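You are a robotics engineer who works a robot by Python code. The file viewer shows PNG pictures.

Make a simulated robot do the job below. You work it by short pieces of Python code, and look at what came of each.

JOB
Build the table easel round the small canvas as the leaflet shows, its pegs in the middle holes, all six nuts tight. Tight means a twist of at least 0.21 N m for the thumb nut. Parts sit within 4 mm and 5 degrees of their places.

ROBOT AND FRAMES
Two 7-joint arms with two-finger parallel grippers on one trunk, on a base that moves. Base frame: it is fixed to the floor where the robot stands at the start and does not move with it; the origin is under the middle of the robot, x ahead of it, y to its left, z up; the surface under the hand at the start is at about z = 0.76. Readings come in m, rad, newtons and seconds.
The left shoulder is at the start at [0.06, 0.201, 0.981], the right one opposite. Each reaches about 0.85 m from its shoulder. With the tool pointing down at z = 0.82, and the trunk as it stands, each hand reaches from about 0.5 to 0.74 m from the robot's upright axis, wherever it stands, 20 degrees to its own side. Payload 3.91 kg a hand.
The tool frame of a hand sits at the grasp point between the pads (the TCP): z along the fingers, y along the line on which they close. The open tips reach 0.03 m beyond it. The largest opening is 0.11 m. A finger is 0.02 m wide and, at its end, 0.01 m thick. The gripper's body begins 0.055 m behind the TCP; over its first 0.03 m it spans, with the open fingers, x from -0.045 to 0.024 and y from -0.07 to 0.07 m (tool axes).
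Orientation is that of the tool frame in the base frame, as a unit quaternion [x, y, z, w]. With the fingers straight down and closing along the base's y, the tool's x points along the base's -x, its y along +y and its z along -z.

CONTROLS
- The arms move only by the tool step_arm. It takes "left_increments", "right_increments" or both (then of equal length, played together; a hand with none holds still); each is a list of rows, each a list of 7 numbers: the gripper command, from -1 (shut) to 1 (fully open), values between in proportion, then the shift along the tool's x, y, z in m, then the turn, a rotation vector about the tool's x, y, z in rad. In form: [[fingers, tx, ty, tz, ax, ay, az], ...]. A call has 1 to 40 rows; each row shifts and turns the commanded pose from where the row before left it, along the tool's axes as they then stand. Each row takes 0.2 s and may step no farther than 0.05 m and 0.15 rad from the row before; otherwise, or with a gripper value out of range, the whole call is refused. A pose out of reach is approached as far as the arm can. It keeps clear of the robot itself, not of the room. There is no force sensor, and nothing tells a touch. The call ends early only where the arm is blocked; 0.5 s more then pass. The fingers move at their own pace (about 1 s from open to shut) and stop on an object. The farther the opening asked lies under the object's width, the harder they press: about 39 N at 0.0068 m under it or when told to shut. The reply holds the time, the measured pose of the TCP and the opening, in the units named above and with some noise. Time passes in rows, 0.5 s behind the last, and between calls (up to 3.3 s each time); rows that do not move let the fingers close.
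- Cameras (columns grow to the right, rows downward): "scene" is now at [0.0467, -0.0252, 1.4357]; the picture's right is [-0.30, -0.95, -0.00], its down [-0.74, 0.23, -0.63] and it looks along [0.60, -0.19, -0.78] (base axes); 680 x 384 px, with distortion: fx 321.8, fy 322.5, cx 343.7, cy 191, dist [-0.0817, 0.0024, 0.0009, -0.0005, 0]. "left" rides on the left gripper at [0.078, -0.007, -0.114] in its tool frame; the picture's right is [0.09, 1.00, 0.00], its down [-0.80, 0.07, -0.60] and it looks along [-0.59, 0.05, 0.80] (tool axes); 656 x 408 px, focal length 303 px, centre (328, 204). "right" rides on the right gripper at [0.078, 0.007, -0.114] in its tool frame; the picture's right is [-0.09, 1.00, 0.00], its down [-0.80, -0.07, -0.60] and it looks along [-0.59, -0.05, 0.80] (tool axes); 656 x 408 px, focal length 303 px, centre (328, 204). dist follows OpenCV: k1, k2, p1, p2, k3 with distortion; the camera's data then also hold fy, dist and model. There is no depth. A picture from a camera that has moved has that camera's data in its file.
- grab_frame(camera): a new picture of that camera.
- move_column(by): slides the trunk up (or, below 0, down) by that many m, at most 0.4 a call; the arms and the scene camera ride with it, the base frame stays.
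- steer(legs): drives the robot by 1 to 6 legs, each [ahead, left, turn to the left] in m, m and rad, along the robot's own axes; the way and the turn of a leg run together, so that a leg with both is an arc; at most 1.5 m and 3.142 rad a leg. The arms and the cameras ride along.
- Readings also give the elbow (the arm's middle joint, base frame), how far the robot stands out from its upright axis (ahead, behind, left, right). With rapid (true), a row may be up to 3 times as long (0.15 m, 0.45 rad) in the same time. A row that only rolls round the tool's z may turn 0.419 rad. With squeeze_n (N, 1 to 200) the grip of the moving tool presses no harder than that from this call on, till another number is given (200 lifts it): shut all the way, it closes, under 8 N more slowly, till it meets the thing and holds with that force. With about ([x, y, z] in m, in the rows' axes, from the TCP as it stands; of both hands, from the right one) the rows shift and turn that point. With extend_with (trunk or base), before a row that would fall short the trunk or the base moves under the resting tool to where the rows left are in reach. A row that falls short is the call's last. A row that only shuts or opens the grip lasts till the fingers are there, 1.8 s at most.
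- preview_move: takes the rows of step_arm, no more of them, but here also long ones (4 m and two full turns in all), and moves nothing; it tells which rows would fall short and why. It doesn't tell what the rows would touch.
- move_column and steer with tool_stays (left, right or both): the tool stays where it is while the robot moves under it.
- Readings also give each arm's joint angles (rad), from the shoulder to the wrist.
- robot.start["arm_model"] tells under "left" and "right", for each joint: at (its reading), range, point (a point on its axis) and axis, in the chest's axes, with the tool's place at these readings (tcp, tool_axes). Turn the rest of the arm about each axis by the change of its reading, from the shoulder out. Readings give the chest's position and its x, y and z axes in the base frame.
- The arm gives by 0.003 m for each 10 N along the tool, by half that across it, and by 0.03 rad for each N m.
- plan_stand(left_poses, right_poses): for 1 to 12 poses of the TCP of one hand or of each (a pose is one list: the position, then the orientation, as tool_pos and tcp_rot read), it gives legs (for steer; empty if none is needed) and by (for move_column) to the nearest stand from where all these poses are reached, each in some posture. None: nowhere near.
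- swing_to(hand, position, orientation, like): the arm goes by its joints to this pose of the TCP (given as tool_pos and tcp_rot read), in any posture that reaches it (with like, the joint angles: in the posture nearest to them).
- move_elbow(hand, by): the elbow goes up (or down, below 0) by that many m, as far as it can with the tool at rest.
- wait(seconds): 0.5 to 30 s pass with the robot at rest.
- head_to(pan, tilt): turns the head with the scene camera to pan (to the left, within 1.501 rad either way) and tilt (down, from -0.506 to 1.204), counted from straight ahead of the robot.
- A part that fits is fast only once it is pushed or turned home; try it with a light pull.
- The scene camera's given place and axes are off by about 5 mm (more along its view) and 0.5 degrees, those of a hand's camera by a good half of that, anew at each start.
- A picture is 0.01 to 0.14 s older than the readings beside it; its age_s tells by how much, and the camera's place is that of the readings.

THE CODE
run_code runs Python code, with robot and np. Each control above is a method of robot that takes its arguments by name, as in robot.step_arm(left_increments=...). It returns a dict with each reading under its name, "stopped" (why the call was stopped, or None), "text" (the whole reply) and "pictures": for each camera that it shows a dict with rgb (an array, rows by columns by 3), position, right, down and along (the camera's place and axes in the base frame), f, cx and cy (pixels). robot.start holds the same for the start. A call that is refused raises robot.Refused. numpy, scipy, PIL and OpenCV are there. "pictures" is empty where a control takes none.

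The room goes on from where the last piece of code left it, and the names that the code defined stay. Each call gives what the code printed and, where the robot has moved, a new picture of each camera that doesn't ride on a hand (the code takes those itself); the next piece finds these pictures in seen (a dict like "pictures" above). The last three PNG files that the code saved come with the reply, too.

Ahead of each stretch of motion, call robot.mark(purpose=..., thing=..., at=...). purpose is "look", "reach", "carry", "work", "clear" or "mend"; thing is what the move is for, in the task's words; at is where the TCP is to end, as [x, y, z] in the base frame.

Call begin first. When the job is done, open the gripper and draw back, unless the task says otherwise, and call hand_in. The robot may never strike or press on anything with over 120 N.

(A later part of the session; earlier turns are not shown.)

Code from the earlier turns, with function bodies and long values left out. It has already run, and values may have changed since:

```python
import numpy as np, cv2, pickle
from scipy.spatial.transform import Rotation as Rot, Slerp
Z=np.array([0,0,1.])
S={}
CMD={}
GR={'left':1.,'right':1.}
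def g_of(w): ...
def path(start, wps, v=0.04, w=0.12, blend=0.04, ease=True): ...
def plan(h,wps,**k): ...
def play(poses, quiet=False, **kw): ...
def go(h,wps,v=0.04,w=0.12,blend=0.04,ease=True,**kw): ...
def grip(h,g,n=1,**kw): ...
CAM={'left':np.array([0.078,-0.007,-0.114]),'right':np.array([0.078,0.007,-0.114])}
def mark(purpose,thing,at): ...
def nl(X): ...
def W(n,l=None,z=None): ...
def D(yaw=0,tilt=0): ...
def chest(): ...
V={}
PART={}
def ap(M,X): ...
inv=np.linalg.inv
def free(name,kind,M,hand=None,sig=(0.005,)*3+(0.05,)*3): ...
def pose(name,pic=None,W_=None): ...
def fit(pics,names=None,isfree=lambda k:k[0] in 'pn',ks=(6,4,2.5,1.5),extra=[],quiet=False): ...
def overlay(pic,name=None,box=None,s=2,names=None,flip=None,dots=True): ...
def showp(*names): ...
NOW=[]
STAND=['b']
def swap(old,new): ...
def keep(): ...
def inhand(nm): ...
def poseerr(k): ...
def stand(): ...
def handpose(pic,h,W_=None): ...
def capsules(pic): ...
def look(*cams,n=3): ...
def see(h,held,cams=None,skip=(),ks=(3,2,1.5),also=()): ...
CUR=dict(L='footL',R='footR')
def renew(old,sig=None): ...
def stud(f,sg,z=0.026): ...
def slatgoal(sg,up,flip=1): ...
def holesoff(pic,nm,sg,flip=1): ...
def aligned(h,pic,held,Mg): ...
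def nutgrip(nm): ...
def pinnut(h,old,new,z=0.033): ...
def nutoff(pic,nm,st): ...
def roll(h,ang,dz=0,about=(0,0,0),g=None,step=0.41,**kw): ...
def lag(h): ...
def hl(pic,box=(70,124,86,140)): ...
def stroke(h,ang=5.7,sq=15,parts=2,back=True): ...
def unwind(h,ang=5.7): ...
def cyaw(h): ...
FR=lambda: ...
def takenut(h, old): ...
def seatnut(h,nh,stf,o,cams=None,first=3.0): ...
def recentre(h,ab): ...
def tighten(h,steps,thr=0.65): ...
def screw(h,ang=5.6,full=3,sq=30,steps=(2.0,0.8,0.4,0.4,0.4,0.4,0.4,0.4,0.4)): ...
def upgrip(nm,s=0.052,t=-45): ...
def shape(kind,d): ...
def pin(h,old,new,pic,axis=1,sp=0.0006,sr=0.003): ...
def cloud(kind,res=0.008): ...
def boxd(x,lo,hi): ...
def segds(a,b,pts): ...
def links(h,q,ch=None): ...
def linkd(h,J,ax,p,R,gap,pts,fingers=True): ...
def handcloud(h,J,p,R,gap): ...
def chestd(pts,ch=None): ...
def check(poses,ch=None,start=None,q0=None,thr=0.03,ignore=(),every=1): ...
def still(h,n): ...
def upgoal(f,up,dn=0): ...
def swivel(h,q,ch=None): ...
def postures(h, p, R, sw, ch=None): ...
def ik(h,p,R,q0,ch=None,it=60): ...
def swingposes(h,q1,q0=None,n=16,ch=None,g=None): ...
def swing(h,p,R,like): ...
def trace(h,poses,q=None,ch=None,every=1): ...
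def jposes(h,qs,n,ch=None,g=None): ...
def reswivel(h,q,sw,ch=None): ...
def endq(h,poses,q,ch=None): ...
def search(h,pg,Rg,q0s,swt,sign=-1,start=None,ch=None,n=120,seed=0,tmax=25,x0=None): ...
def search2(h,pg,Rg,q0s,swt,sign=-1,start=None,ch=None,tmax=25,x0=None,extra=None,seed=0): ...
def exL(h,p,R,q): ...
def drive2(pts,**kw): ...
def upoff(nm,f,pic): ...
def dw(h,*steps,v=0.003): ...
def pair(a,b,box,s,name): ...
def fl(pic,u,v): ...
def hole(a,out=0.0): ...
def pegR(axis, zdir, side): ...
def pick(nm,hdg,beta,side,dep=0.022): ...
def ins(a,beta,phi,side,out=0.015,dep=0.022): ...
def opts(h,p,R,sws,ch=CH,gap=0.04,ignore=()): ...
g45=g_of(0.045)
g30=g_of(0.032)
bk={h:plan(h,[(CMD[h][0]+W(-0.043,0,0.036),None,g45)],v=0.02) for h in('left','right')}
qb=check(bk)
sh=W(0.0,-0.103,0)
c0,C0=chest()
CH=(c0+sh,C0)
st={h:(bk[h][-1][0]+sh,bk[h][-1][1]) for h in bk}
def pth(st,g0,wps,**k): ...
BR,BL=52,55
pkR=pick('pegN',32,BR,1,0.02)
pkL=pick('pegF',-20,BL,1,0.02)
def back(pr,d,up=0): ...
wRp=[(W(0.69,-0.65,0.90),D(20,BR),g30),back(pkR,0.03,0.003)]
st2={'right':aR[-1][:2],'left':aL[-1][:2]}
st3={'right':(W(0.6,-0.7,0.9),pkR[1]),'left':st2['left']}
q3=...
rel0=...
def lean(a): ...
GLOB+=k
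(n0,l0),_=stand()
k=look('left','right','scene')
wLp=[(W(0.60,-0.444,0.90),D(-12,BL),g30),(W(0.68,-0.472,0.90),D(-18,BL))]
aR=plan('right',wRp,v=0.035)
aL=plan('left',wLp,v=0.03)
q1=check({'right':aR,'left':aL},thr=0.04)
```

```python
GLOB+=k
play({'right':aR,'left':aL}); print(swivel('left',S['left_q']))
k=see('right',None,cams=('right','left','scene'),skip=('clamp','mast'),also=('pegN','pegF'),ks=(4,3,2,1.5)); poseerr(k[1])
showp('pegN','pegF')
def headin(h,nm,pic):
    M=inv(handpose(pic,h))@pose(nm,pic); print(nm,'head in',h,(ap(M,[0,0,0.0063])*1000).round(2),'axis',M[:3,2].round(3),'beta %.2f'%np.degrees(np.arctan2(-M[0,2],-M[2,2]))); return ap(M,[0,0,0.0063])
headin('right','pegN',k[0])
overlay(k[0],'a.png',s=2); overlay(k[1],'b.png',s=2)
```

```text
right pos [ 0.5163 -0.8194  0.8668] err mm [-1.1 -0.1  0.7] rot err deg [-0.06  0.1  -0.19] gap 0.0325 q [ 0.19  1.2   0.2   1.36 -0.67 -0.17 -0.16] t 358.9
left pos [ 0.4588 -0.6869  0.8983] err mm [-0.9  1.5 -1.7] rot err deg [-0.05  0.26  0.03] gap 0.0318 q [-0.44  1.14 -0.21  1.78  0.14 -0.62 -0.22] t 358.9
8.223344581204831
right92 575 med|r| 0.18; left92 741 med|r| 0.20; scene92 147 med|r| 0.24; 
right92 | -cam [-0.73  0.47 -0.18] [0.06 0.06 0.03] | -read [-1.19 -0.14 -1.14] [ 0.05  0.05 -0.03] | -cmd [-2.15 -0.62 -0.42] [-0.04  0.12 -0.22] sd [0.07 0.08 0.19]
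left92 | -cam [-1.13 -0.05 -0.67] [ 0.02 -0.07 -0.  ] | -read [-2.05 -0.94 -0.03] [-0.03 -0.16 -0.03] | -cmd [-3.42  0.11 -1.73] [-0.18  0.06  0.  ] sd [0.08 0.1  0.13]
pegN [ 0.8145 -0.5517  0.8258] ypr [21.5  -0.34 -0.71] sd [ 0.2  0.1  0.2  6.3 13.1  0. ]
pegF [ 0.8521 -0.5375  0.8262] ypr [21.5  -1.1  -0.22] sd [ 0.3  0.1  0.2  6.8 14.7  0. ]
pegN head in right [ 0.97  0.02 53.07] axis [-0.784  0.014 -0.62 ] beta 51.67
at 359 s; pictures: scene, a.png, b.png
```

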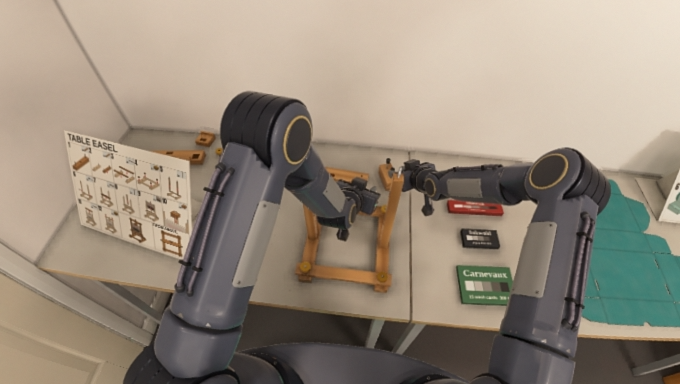

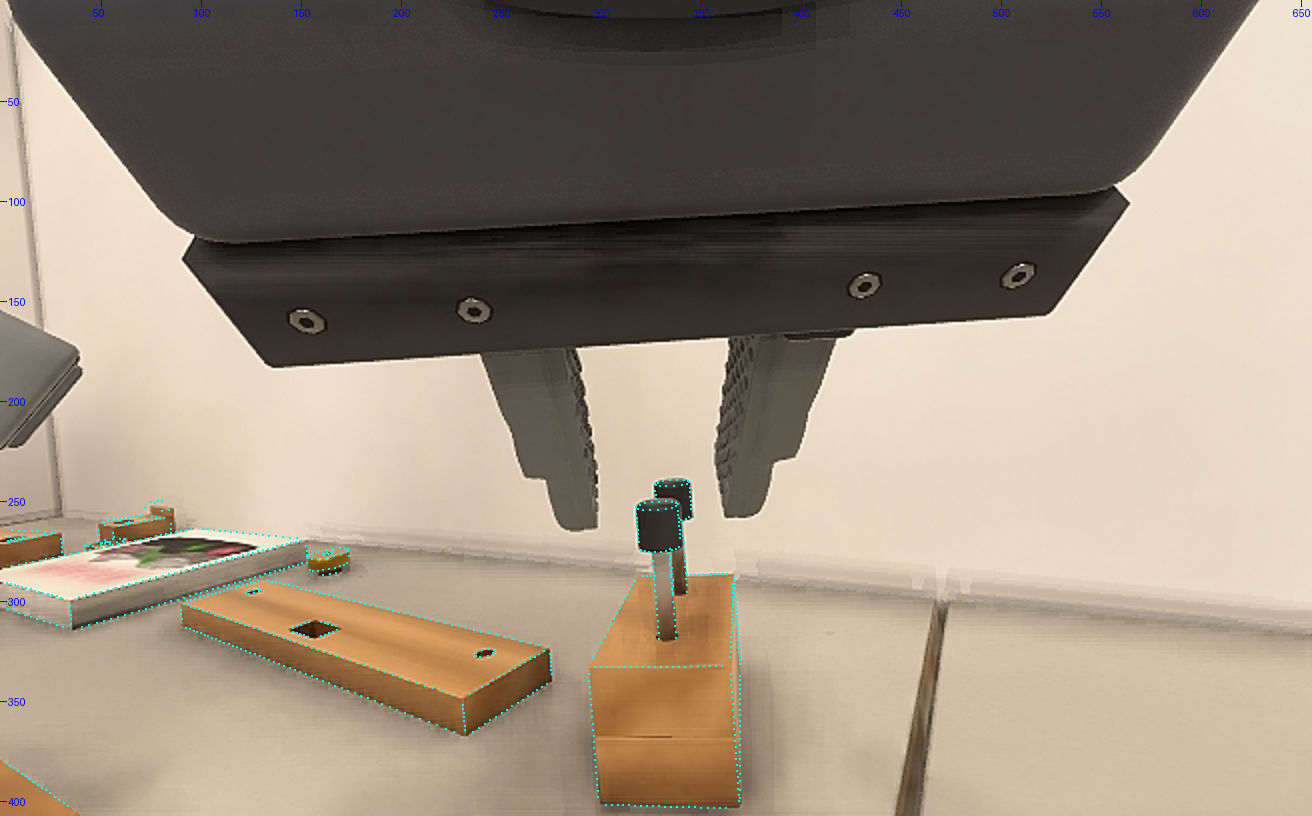

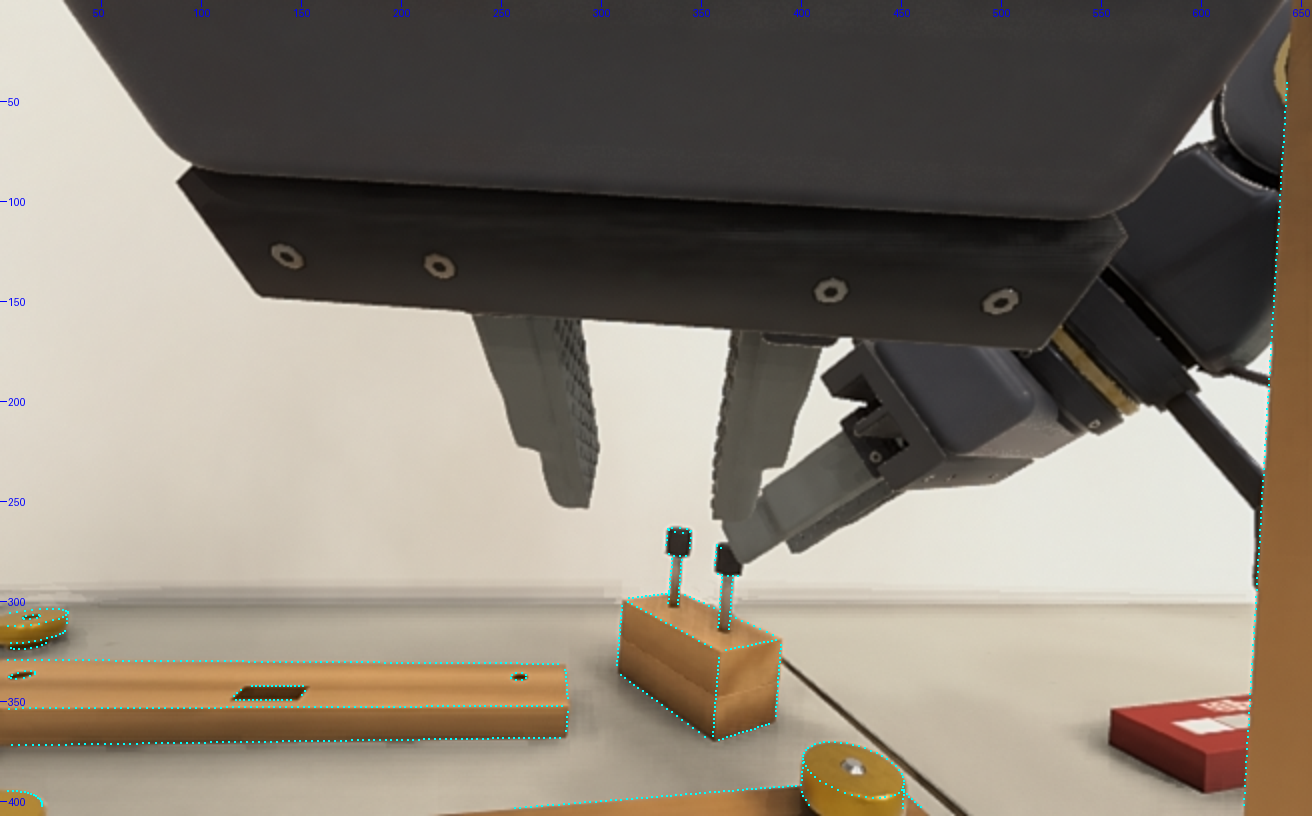

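```python
def tmove(h,v3,**k):
    p,R=CMD[h]; return (p+R.apply(v3),R)
g=tmove('right',[0.001,0,0.033]); mark('reach','peg',g[0])
go('right',[g],v=0.009,blend=0.009); grip('right',-1,squeeze_n=30)
nw=renew('pegN',sig=[0.001]*3+[0.02,0.02,1e-5])
k=see('right',None,cams=('right','left'),skip=('clamp','mast'),also=(nw,),ks=(3,2,1.5)); showp(nw); headin('right',nw,k[0])
overlay(k[0],'a.png',box=(250,190,410,350),s=6); overlay(k[1],'b.png',box=(290,220,450,380),s=6)
```

```text
right pos [ 0.5417 -0.8153  0.8473] err mm [-0.6 -0.6  2.3] rot err deg [-0.06  0.05 -0.18] gap 0.0325 q [ 0.19  1.3   0.24  1.23 -0.7  -0.12 -0.16] t 360.3
right pos [ 0.5411 -0.814   0.8455] err mm [-1.2  0.7  0.5] rot err deg [ 0.1   0.06 -0.23] gap 0.0125 q [ 0.19  1.3   0.24  1.23 -0.7  -0.12 -0.16] t 361.7
right93 521 med|r| 0.16; left93 712 med|r| 0.19; 
right93 | -cam [-1.64  0.21 -0.52] [-0.   -0.01  0.  ] | -read [-0.29 -0.25 -0.25] [ 0.08 -0.16 -0.04] | -cmd [-1.69 -0.07  0.27] [ 0.15 -0.06 -0.27] sd [0.08 0.08 0.25]
pegN_39 [ 0.814  -0.5512  0.8259] ypr [21.51 -1.33 -0.57] sd [ 0.3  0.2  0.2  9.  12.6  0. ]
pegN_39 head in right [ 1.3   0.37 19.65] axis [-0.776  0.016 -0.63 ] beta 50.92
at 362 s; pictures: scene, a.png, b.png
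```

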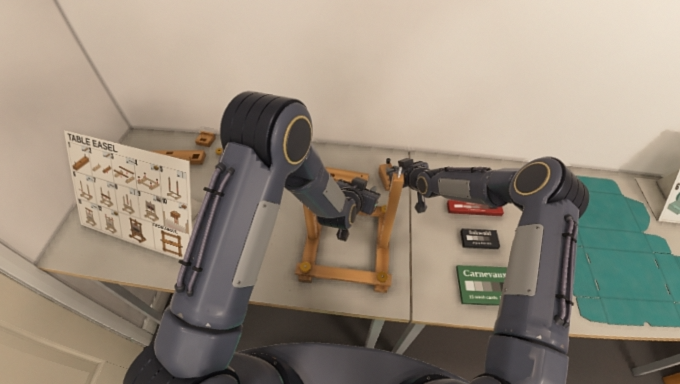

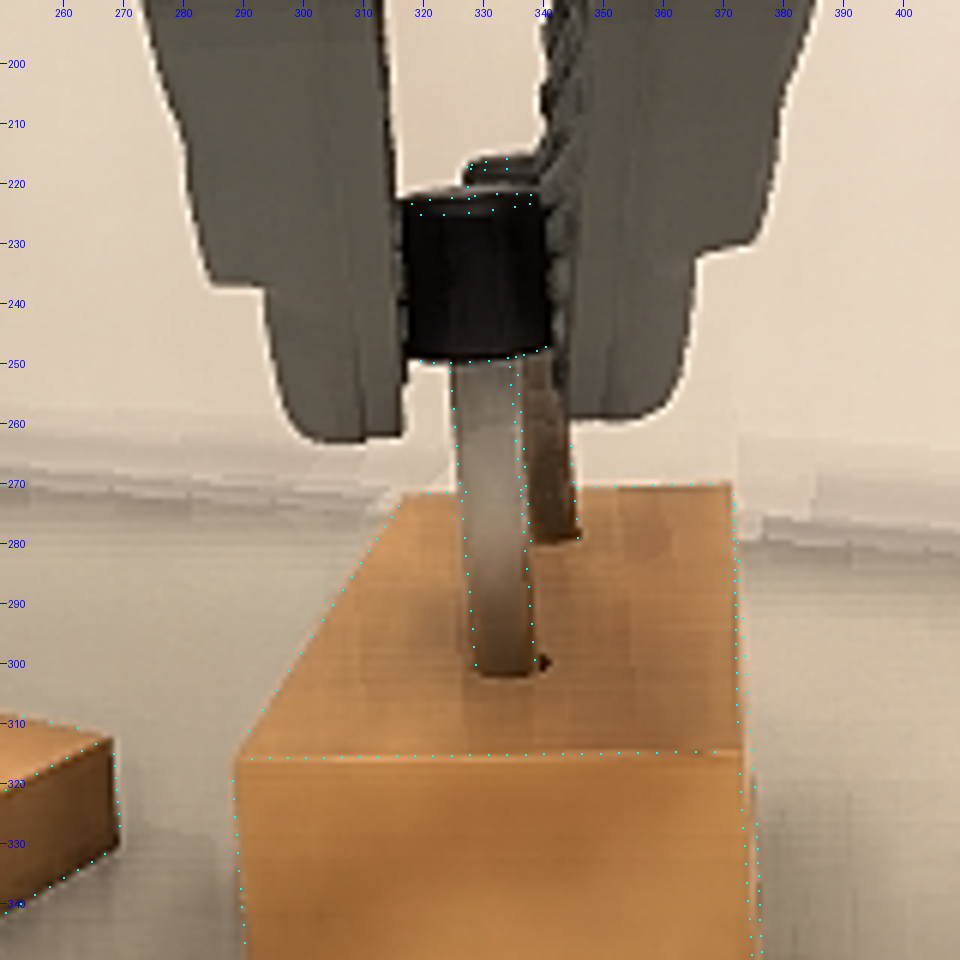

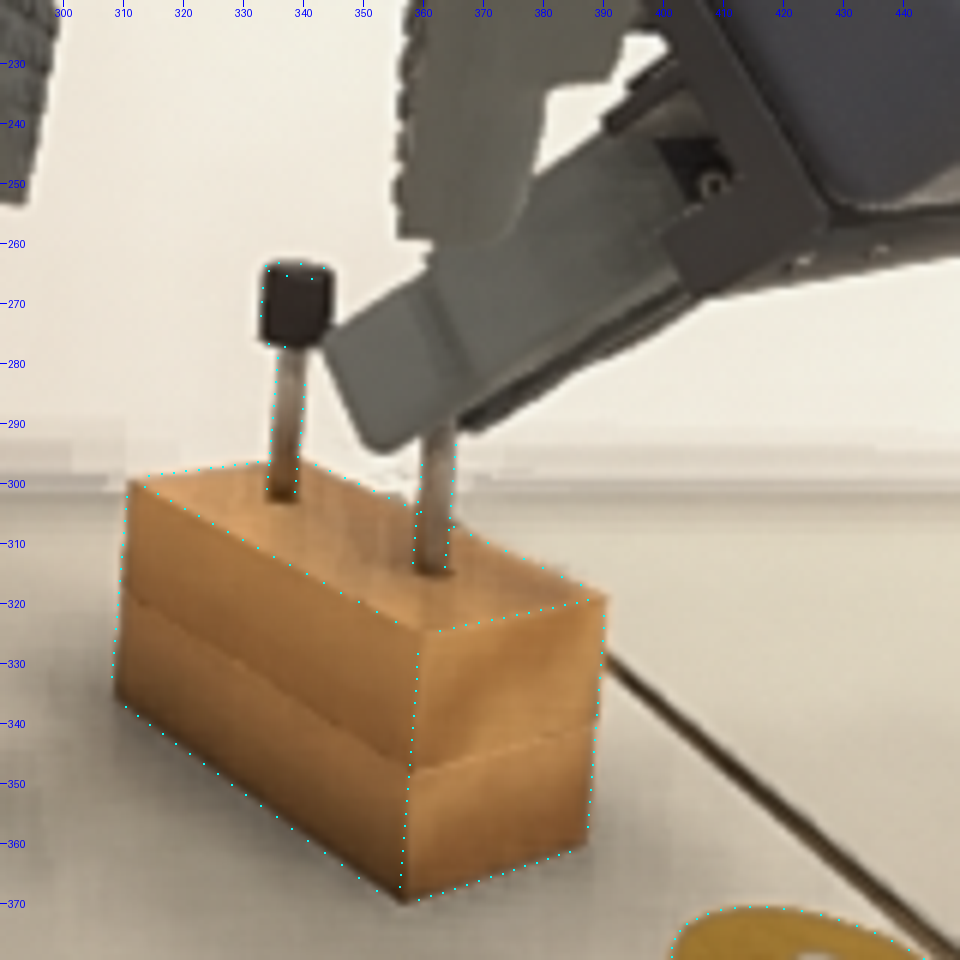

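```python
def holdpic(h,old,new,pic,sig):
    free(new,PART[old]['kind'],inv(handpose(pic,h))@pose(old),hand=h,sig=sig); swap(old,new)
holdpic('right',nw,'pegRh',k[0],[0.0007,0.0007,0.0007,0.025,0.025,1e-5])
g=(CMD['right'][0]+Z*0.047,CMD['right'][1]); mark('carry','peg',g[0])
go('right',[g],v=0.011,blend=0.011)
k=see('right','pegRh',cams=('right','left','scene'),skip=('clamp','mast'),ks=(3,2,1.5)); headin('right','pegRh',k[0])
overlay(k[0],'a.png',box=(250,190,410,400),s=5); overlay(k[1],'b.png',box=(290,180,450,380),s=5)
```

```text
right pos [ 0.5417 -0.8134  0.8926] err mm [-0.6  1.3  0.6] rot err deg [ 0.1   0.06 -0.23] gap 0.0125 q [ 0.17  1.19  0.25  1.29 -0.68 -0.08 -0.15] t 363.1
right94 503 med|r| 0.15; left94 727 med|r| 0.20; scene94 135 med|r| 0.25; 
right94 | -cam [-1.24 -0.64 -0.73] [ 0.01 -0.05 -0.  ] | -read [-0.59 -1.27 -0.43] [ 0.06 -0.13  0.  ] | -cmd [-1.66 -0.31  0.19] [ 0.12 -0.04 -0.23] sd [0.12 0.1  0.27]
pegRh head in right [ 1.34  0.37 19.48] axis [-0.769  0.018 -0.639] beta 50.31
at 363 s; pictures: scene, a.png, b.png
```

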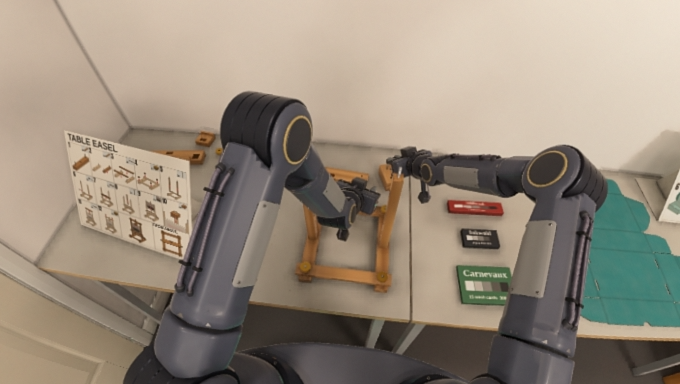

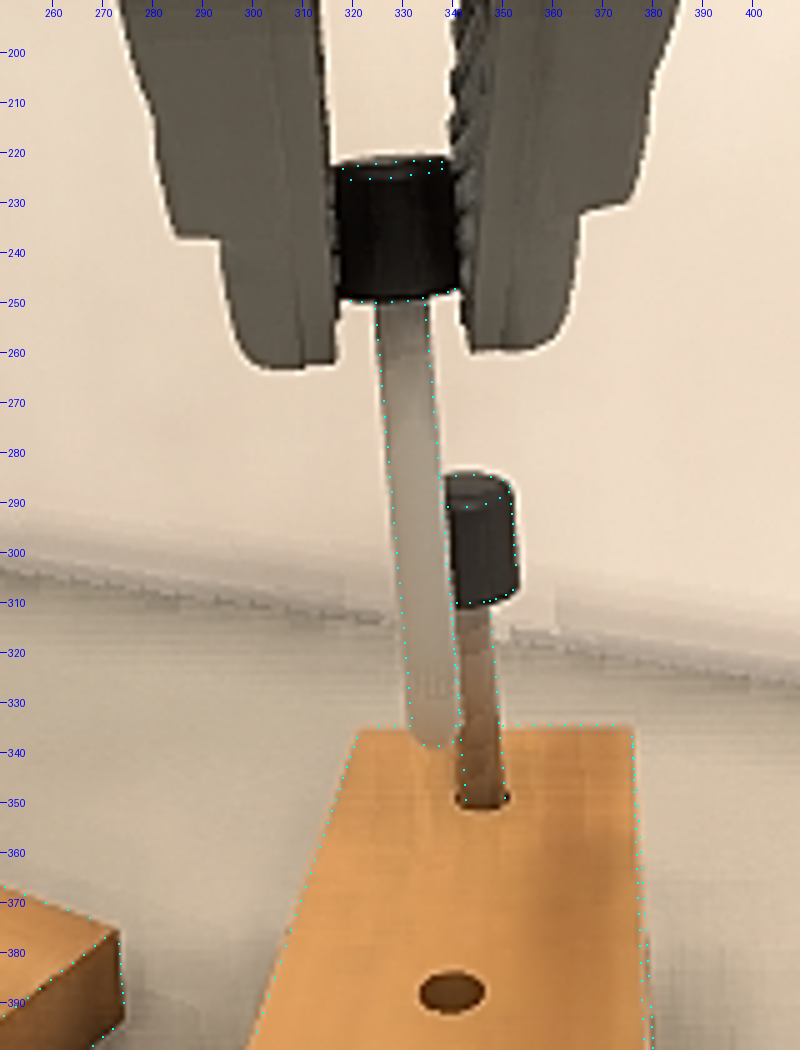

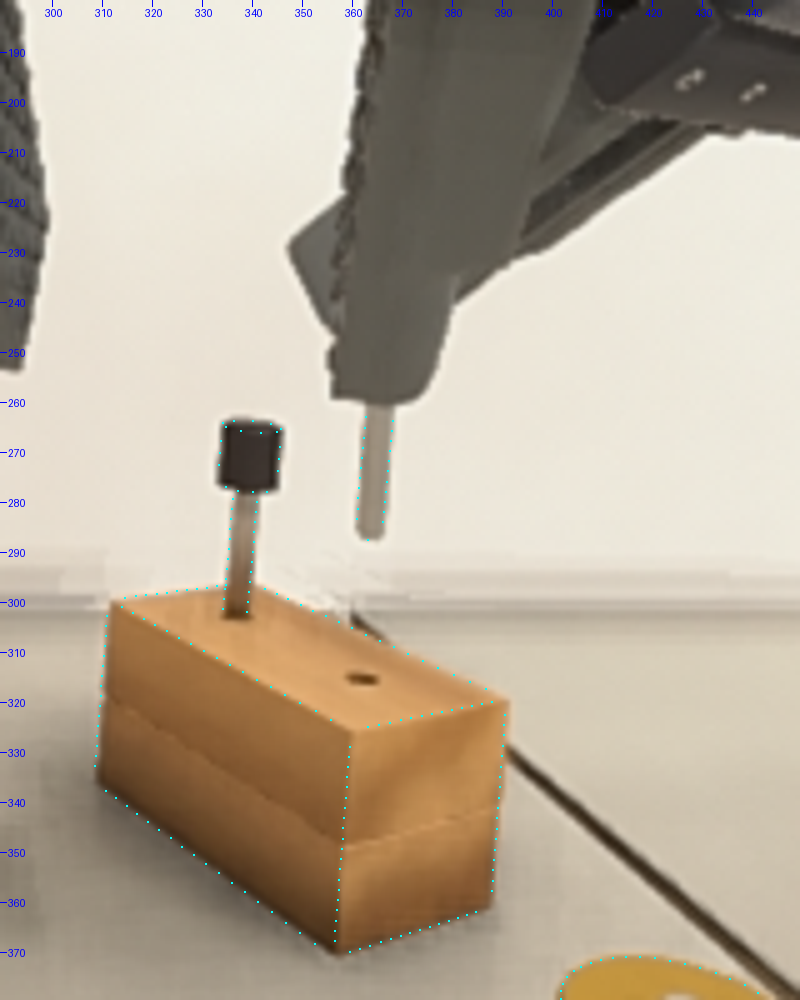

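```python
def peggoal(nm,a,phi,out,M=None):
    M=inhand(nm) if M is None else M; c,ax=hole(a,out); s=-M[:3,2]; f=np.radians(phi)
    u=Z-s*(Z@s); u/=np.linalg.norm(u); v=W(1,0,0)*np.sin(f)-Z*np.cos(f); v=v-ax*(v@ax); v/=np.linalg.norm(v)
    R=Rot.from_matrix(np.stack([ax,v,np.cross(ax,v)],1)@np.stack([s,u,np.cross(s,u)],1).T); return c-R.apply(M[:3,3]),R
pkL=pick('pegF',-20,BL,1,0.02)
for phi in (45,60):
    gR=peggoal('pegRh','UR',phi,0.057)
    aR=plan('right',[(W(0.70,-0.65,0.90),CMD['right'][1]*Rot.from_rotvec((CMD['right'][1].inv()*gR[1]).as_rotvec()*0.4)),(gR[0]+W(0,-0.025,0.005),gR[1]),gR],v=0.03,blend=0.03)
    aL=still('left',3)+plan('left',[(back(pkL,0.03,0.003)[0]+W(0.003,0,0),pkL[1])],v=0.02)
    trace('right',aR,every=3)
    q1=check({'right':aR,'left':aL},thr=0.04); print(swivel('left',q1['left']),swivel('right',q1['right']))
    print(nl(gR[0]+gR[1].apply(CAM['right'])),nl(hole('UR')[0]))
```

```text
0 [ 0.21  1.19  0.3   1.3  -0.68 -0.05 -0.14] -37 0.0000 [ 0.46 -0.78  1.23]
  3 [ 0.41  1.1   0.43  1.49 -0.59 -0.03 -0.03] -43 0.0000 [ 0.44 -0.84  1.23]
  6 [ 0.64  1.05  0.59  1.63 -0.49  0.03  0.07] -49 0.0000 [ 0.4  -0.9   1.23]
  9 [ 0.77  1.06  0.66  1.74 -0.36  0.04  0.19] -53 0.0000 [ 0.37 -0.93  1.22]
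  12 [ 0.9   1.09  0.73  1.84 -0.24  0.03  0.31] -57 0.0000 [ 0.35 -0.95  1.2 ]
  15 [ 1.05  1.14  0.8   1.94 -0.13  0.01  0.42] -62 0.0000 [ 0.32 -0.98  1.17]
  18 [ 1.07  1.21  0.8   2.   -0.07 -0.08  0.48] -66 0.0000 [ 0.31 -0.98  1.15]
rows 19 ik err 0.0002 {'right': ([1.07, 1.21, 0.8, 2.0, -0.07, -0.08, 0.48], [0.31, -0.98, 1.15]), 'left': ([-0.38, 1.46, -0.24, 1.05, 0.17, -0.21, -0.25], [0.46, -0.38, 1.21])}
   pegRh-upR 9@18; l.finger-pegF 16@12; l.wrist-upL 20@5; l.wrist-upR 22@9; l.body-upR 23@5; pegRh-holder 28@0; l.fore-upL 28@7; l.body-upL 29@0; pegRh-pegF 39@0; l.fore-upR 39@9
5.384446187469114 -65.63117004443124
[ 0.4822 -0.6432  0.9711] [ 0.5823 -0.5523  0.858 ]
  0 [ 0.23  1.19  0.31  1.31 -0.69 -0.06 -0.14] -37 0.0000 [ 0.46 -0.78  1.22]
  3 [ 0.5   1.13  0.53  1.5  -0.65 -0.03 -0.07] -48 0.0000 [ 0.43 -0.86  1.22]
  6 [ 0.79  1.14  0.74  1.65 -0.59  0.02  0.  ] -58 0.0000 [ 0.38 -0.93  1.19]
  9 [ 0.95  1.19  0.83  1.77 -0.49 -0.    0.1 ] -65 0.0000 [ 0.34 -0.96  1.16]
  12 [ 1.12  1.28  0.9   1.88 -0.41 -0.03  0.19] -71 0.0000 [ 0.3  -0.98  1.12]
  15 [ 1.29  1.4   0.94  1.99 -0.33 -0.05  0.27] -79 0.0000 [ 0.25 -1.    1.08]
  17 [ 1.27  1.45  0.92  2.02 -0.31 -0.14  0.28] -81 0.0000 [ 0.26 -0.99  1.06]
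rows 18 ik err 0.0002 {'right': ([1.27, 1.45, 0.92, 2.02, -0.31, -0.14, 0.28], [0.26, -0.99, 1.06]), 'left': ([-0.38, 1.46, -0.24, 1.05, 0.17, -0.21, -0.25], [0.46, -0.38, 1.21])}
   pegRh-upR 9@17; l.finger-pegF 16@12; l.wrist-upL 20@5; l.wrist-upR 22@9; l.body-upR 23@5; pegRh-holder 28@0; l.fore-upL 28@7; l.body-upL 29@0; pegRh-pegF 39@0; l.fore-upR 39@9
5.384446187469114 -81.3292128643115
[ 0.4564 -0.6435  0.941 ] [ 0.5823 -0.5523  0.858 ]
at 363 s; pictures: none, as the robot has not moved
```

```python
gR=peggoal('pegRh','UR',45,0.057)
aR=plan('right',[(W(0.70,-0.65,0.90),CMD['right'][1]*Rot.from_rotvec((CMD['right'][1].inv()*gR[1]).as_rotvec()*0.4)),(gR[0]+W(0.002,-0.025,0.005),gR[1]),(gR[0]+W(0.002,0,0),gR[1])],v=0.03,blend=0.03)
mark('carry','peg',gR[0]); play({'right':aR,'left':aL})
k=see('right',None,cams=('right','left','scene'),skip=('clamp','mast'),also=('pegF','holder'),ks=(4,3,2,1.5)); poseerr(k[1])
def pegoff(nm,a,pic):
    M=pose(nm,pic); c,ax=hole(a); t=ap(M,[0,0,-0.048]); s=-M[:3,2]; d=(t-c)@ax
    print(nm,'tip - hole (n,l,z)',(nl(t-c)*1000).round(2),'depth %.1f'%(d*1000),'head out %.1f'%(-(M[:3,3]-c)@ax*1000),'axis err deg',np.degrees(nl(s-ax)).round(2)); return nl(t-c)*1000
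pegoff('pegRh','UR',k[0]); headin('left','pegF',k[1]); showp('pegF')
overlay(k[0],'a.png',s=2); overlay(k[1],'b.png',s=2)
```

```text
right pos [ 0.3041 -0.7958  0.8666] err mm [-0.3  0.3 -1.1] rot err deg [ 0.   -0.07 -0.22] gap 0.0125 q [ 1.06  1.22  0.8   2.   -0.05 -0.09  0.46] t 367.3
left pos [ 0.5676 -0.7863  0.8626] err mm [-0.2 -0.  -1.5] rot err deg [0.14 0.23 0.08] gap 0.0318 q [-0.38  1.45 -0.24  1.07  0.16 -0.22 -0.25] t 367.3
right95 825 med|r| 0.24; left95 266 med|r| 0.20; scene95 169 med|r| 0.22; 
right95 | -cam [-1.9  -1.9  -0.57] [ 0.05 -0.07 -0.03] | -read [-1.24 -2.43 -0.38] [-0.04  0.01  0.07] | -cmd [-1.6  -2.26 -1.44] [-0.02 -0.06 -0.16] sd [0.08 0.11 0.14]
left95 | -cam [-1.1  -0.71 -0.8 ] [ 0.05  0.02 -0.02] | -read [-2.53  0.99 -0.08] [-0.04 -0.11  0.12] | -cmd [-2.7   0.89 -1.62] [-0.    0.15  0.2 ] sd [0.11 0.18 0.26]
pegRh tip - hole (n,l,z) [  0.71 -11.29  -1.46] depth -11.3 head out 59.3 axis err deg [ 0.16  0.   -0.02]
pegF head in left [ 1.76 -1.36 49.36] axis [-0.798 -0.001 -0.602] beta 52.96
pegF [ 0.8505 -0.5373  0.8264] ypr [21.52 -1.43 -1.25] sd [ 0.5  0.3  0.2 12.  15.2  0. ]
at 367 s; pictures: scene, a.png, b.png
```

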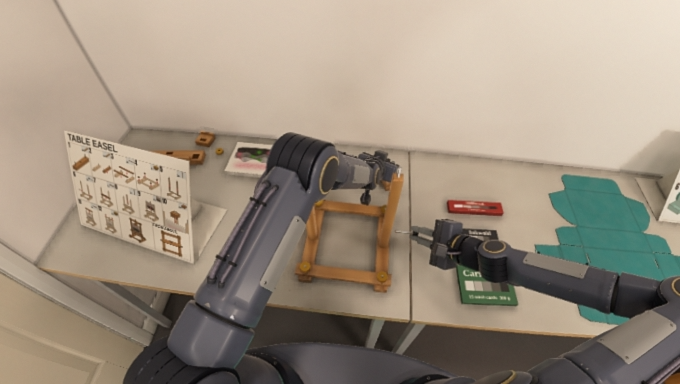

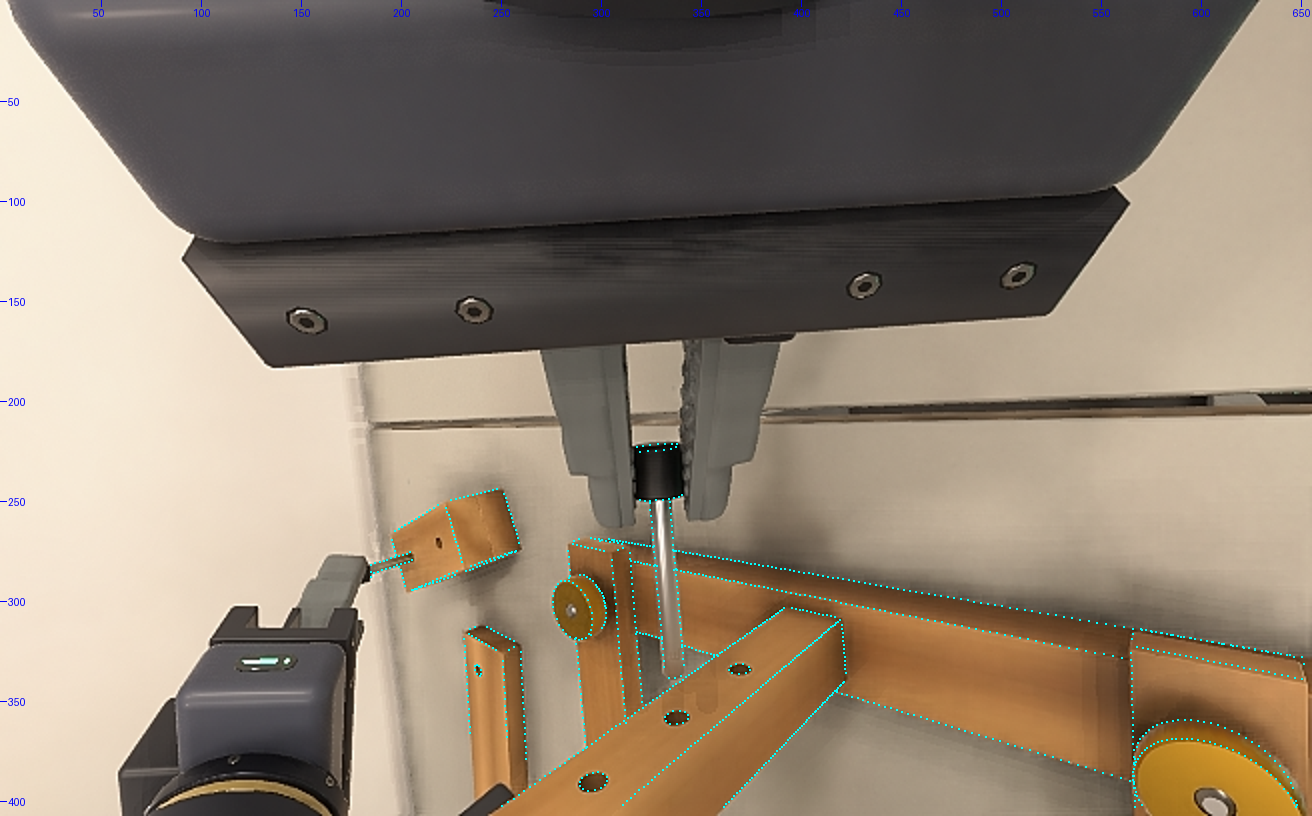

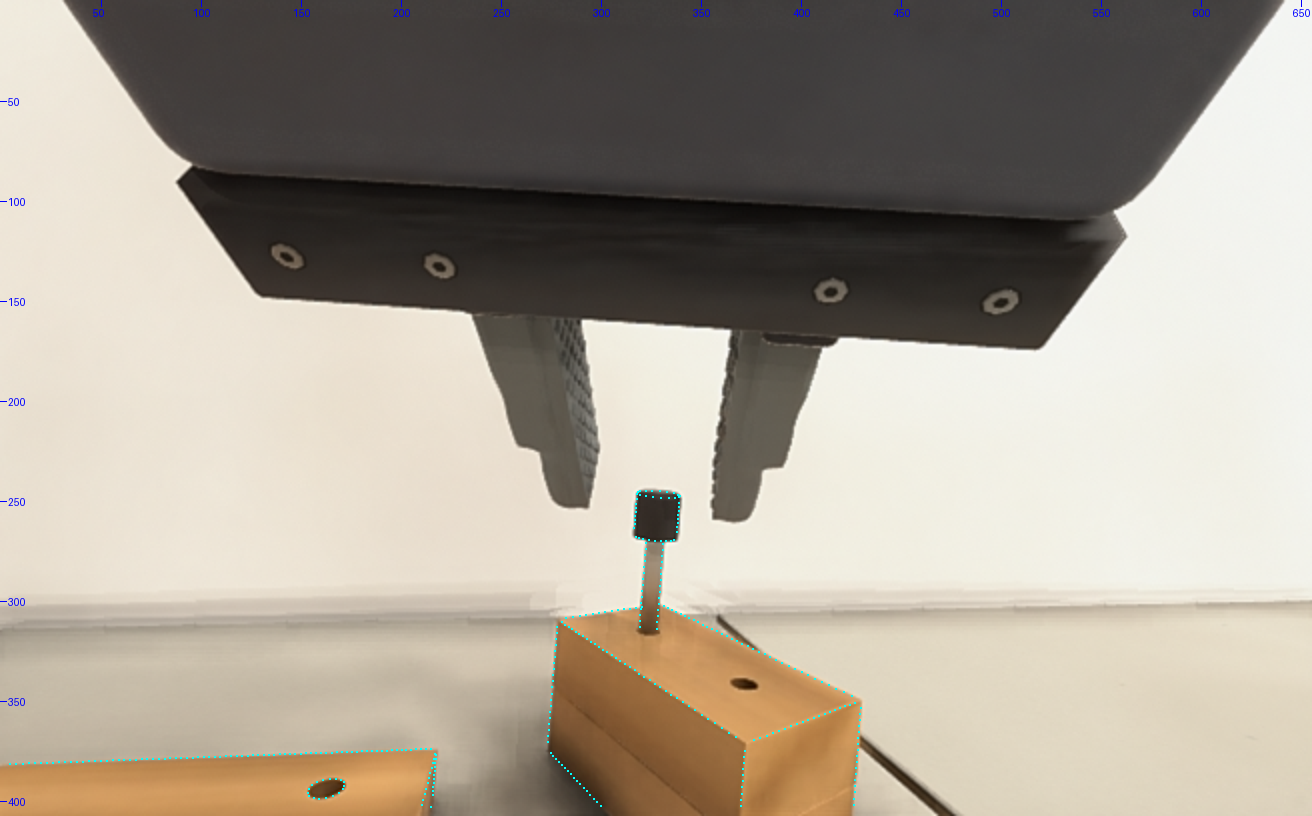

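```python
g=tmove('left',[0.001,-0.0014,0.0298]); mark('reach','peg',g[0])
play({'left':plan('left',[g],v=0.009,blend=0.009),'right':dw('right',(-0.7,9.0,1.46),v=0.003)}); grip('left',-1,squeeze_n=30)
nw=renew('pegF',sig=[0.001]*3+[0.02,0.02,1e-5])
k=see('right',None,cams=('right','left','scene'),skip=('clamp','mast'),also=(nw,'upR'),ks=(3,2,1.5)); showp(nw); headin('left',nw,k[1]); pegoff('pegRh','UR',k[0]); lean('UR')
overlay(k[0],'a.png',box=(290,300,400,400),s=9); overlay(k[1],'b.png',box=(250,190,410,350),s=6); overlay(k[2],'c.png',box=(360,200,460,270),s=10)
```

```text
left pos [ 0.5833 -0.8022  0.8453] err mm [-1.4  0.9 -0.9] rot err deg [0.05 0.15 0.19] gap 0.0318 q [-0.37  1.56 -0.27  0.88  0.19 -0.14 -0.24] t 368.8
right pos [ 0.3052 -0.7861  0.8699] err mm [-1.8  1.4  0.8] rot err deg [-0.05 -0.06 -0.15] gap 0.0125 q [ 1.04  1.22  0.8   2.02 -0.04 -0.13  0.47] t 368.8
left pos [ 0.5831 -0.8022  0.845 ] err mm [-1.6  0.9 -1.2] rot err deg [-0.    0.01  0.17] gap 0.0124 q [-0.37  1.56 -0.26  0.88  0.19 -0.14 -0.24] t 370.0
right96 788 med|r| 0.20; left96 289 med|r| 0.21; scene96 186 med|r| 0.19; 
right96 | -cam [-1.79 -1.28 -1.38] [-0.02 -0.06  0.08] | -read [-0.39 -1.47 -1.75] [-0.03 -0.06 -0.04] | -cmd [-2.55 -0.96 -1.08] [-0.06 -0.14 -0.19] sd [0.13 0.17 0.14]
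pegF_40 [ 0.8498 -0.5384  0.8265] ypr [21.55 -3.05 -1.33] sd [ 0.4  0.3  0.1 10.4 12.4  0. ]
pegF_40 head in left [ 2.08 -0.15 18.96] axis [-0.787 -0.017 -0.617] beta 51.92
pegRh tip - hole (n,l,z) [-1.05 -1.16  0.29] depth -1.2 head out 49.2 axis err deg [-0.39 -0.   -0.06]
UR foot [ 0.5823 -0.541   0.7799] top [ 0.5826 -0.5412  1.0714] lean deg [ 0.06 -0.03] yaw 0.11
at 370 s; pictures: scene, a.png, b.png, c.png
```

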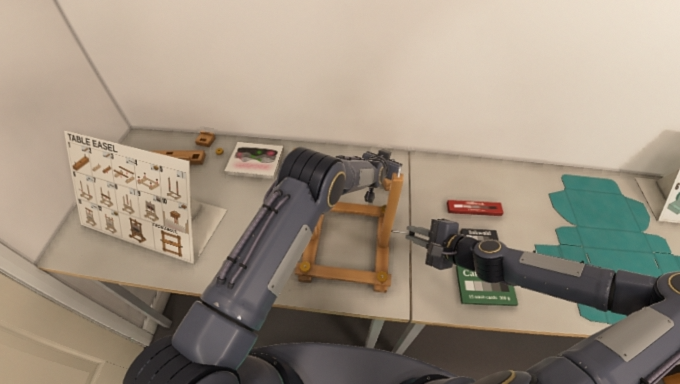

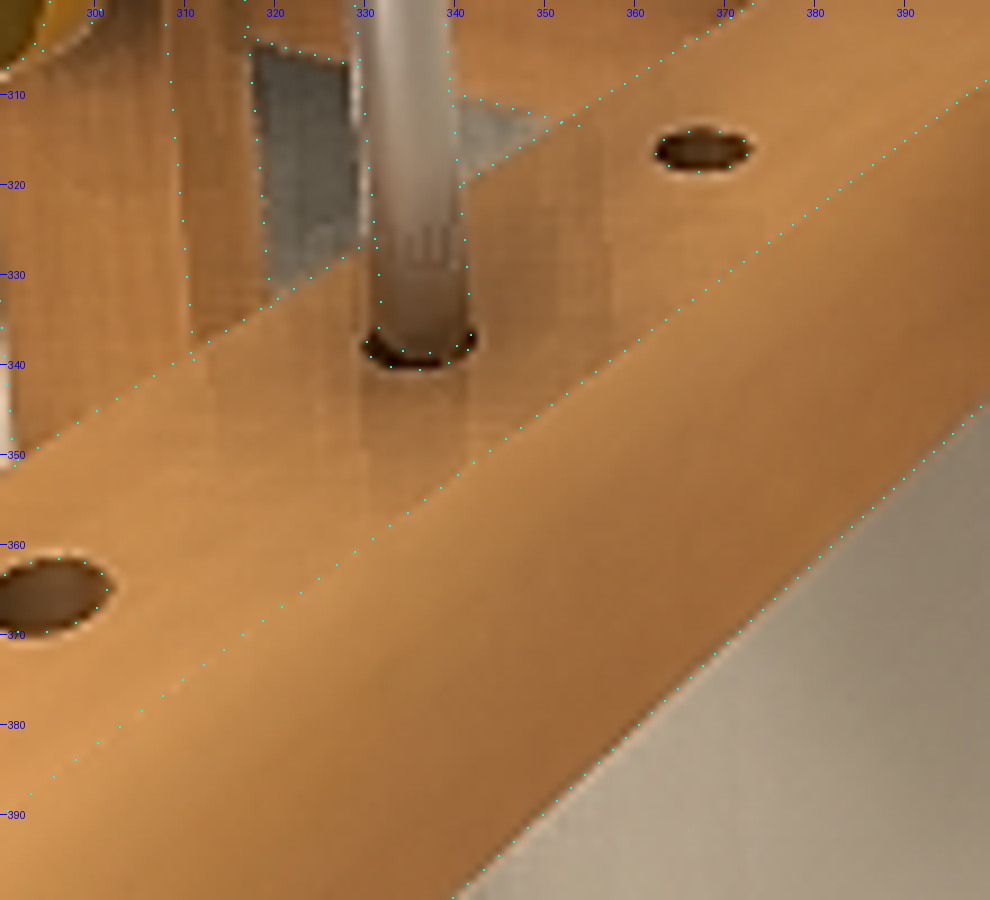

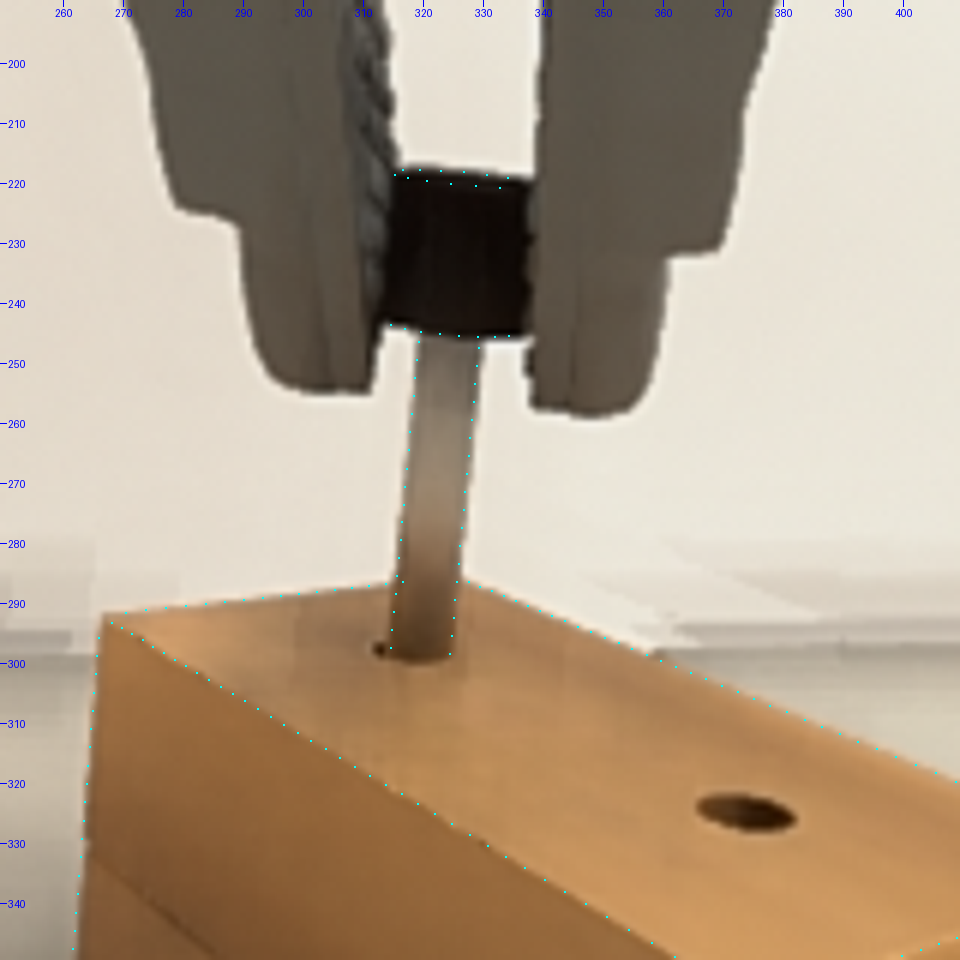

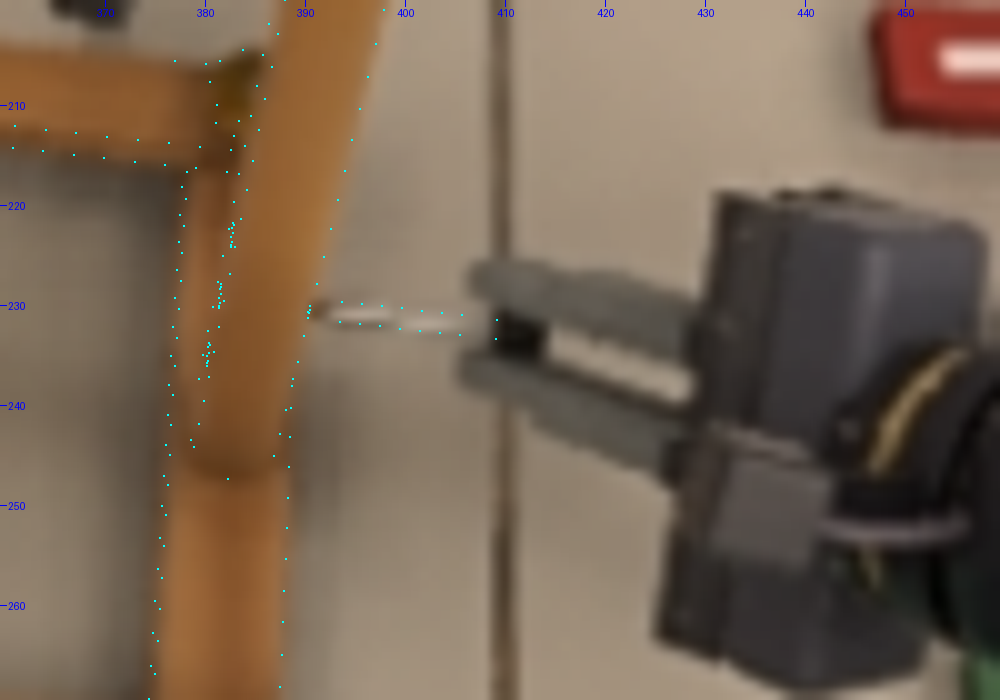

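```python
holdpic('left',nw,'pegLh',k[1],[0.001,0.001,0.0007,0.025,0.025,1e-5]); K96=k
mark('work','peg into middle hole',CMD['right'][0]+W(0,0.006,0))
play({'left':plan('left',[(CMD['left'][0]+Z*0.047,)],v=0.011,blend=0.011),'right':dw('right',(0.8,0.7,-0.3),(0.8,6.2,-0.3),v=0.0015)})
k=see('right',None,cams=('right','left','scene'),skip=('clamp','mast'),also=('pegLh','upR','holder'),ks=(3,2,1.5)); headin('left','pegLh',k[1]); pegoff('pegRh','UR',k[0]); lean('UR')
overlay(k[0],'a.png',box=(290,220,400,380),s=6); overlay(k[1],'b.png',box=(250,190,410,400),s=5); overlay(k[0],'c.png',box=(100,220,280,350),s=6)
```

```text
left pos [ 0.5838 -0.8031  0.8928] err mm [-0.9  0.  -0.4] rot err deg [-0.1   0.04  0.12] gap 0.0124 q [-0.41  1.45 -0.29  0.96  0.2  -0.11 -0.24] t 371.5
right pos [ 0.308  -0.7809  0.8685] err mm [-2.   1.1 -0.3] rot err deg [ 0.02  0.01 -0.1 ] gap 0.0125 q [ 1.02  1.23  0.79  2.02 -0.04 -0.14  0.47] t 371.5
right97 869 med|r| 0.22; left97 115 med|r| 0.26; scene97 172 med|r| 0.18; 
right97 | -cam [-2.23 -1.08 -1.41] [ 0.04 -0.   -0.04] | -read [-0.27 -1.13 -0.93] [-0.09 -0.13 -0.05] | -cmd [-2.56 -0.86 -1.26] [-0.07 -0.11 -0.15] sd [0.13 0.17 0.16]
pegLh head in left [ 2.56 -0.63 18.35] axis [-0.79  -0.031 -0.612] beta 52.26
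pegRh tip - hole (n,l,z) [-0.27  5.16 -0.22] depth 5.2 head out 42.8 axis err deg [-0.52 -0.   -0.03]
UR foot [ 0.5823 -0.5411  0.7799] top [ 0.5826 -0.5411  1.0714] lean deg [0.07 0.  ] yaw 0.03
at 372 s; pictures: scene, a.png, b.png, c.png
```

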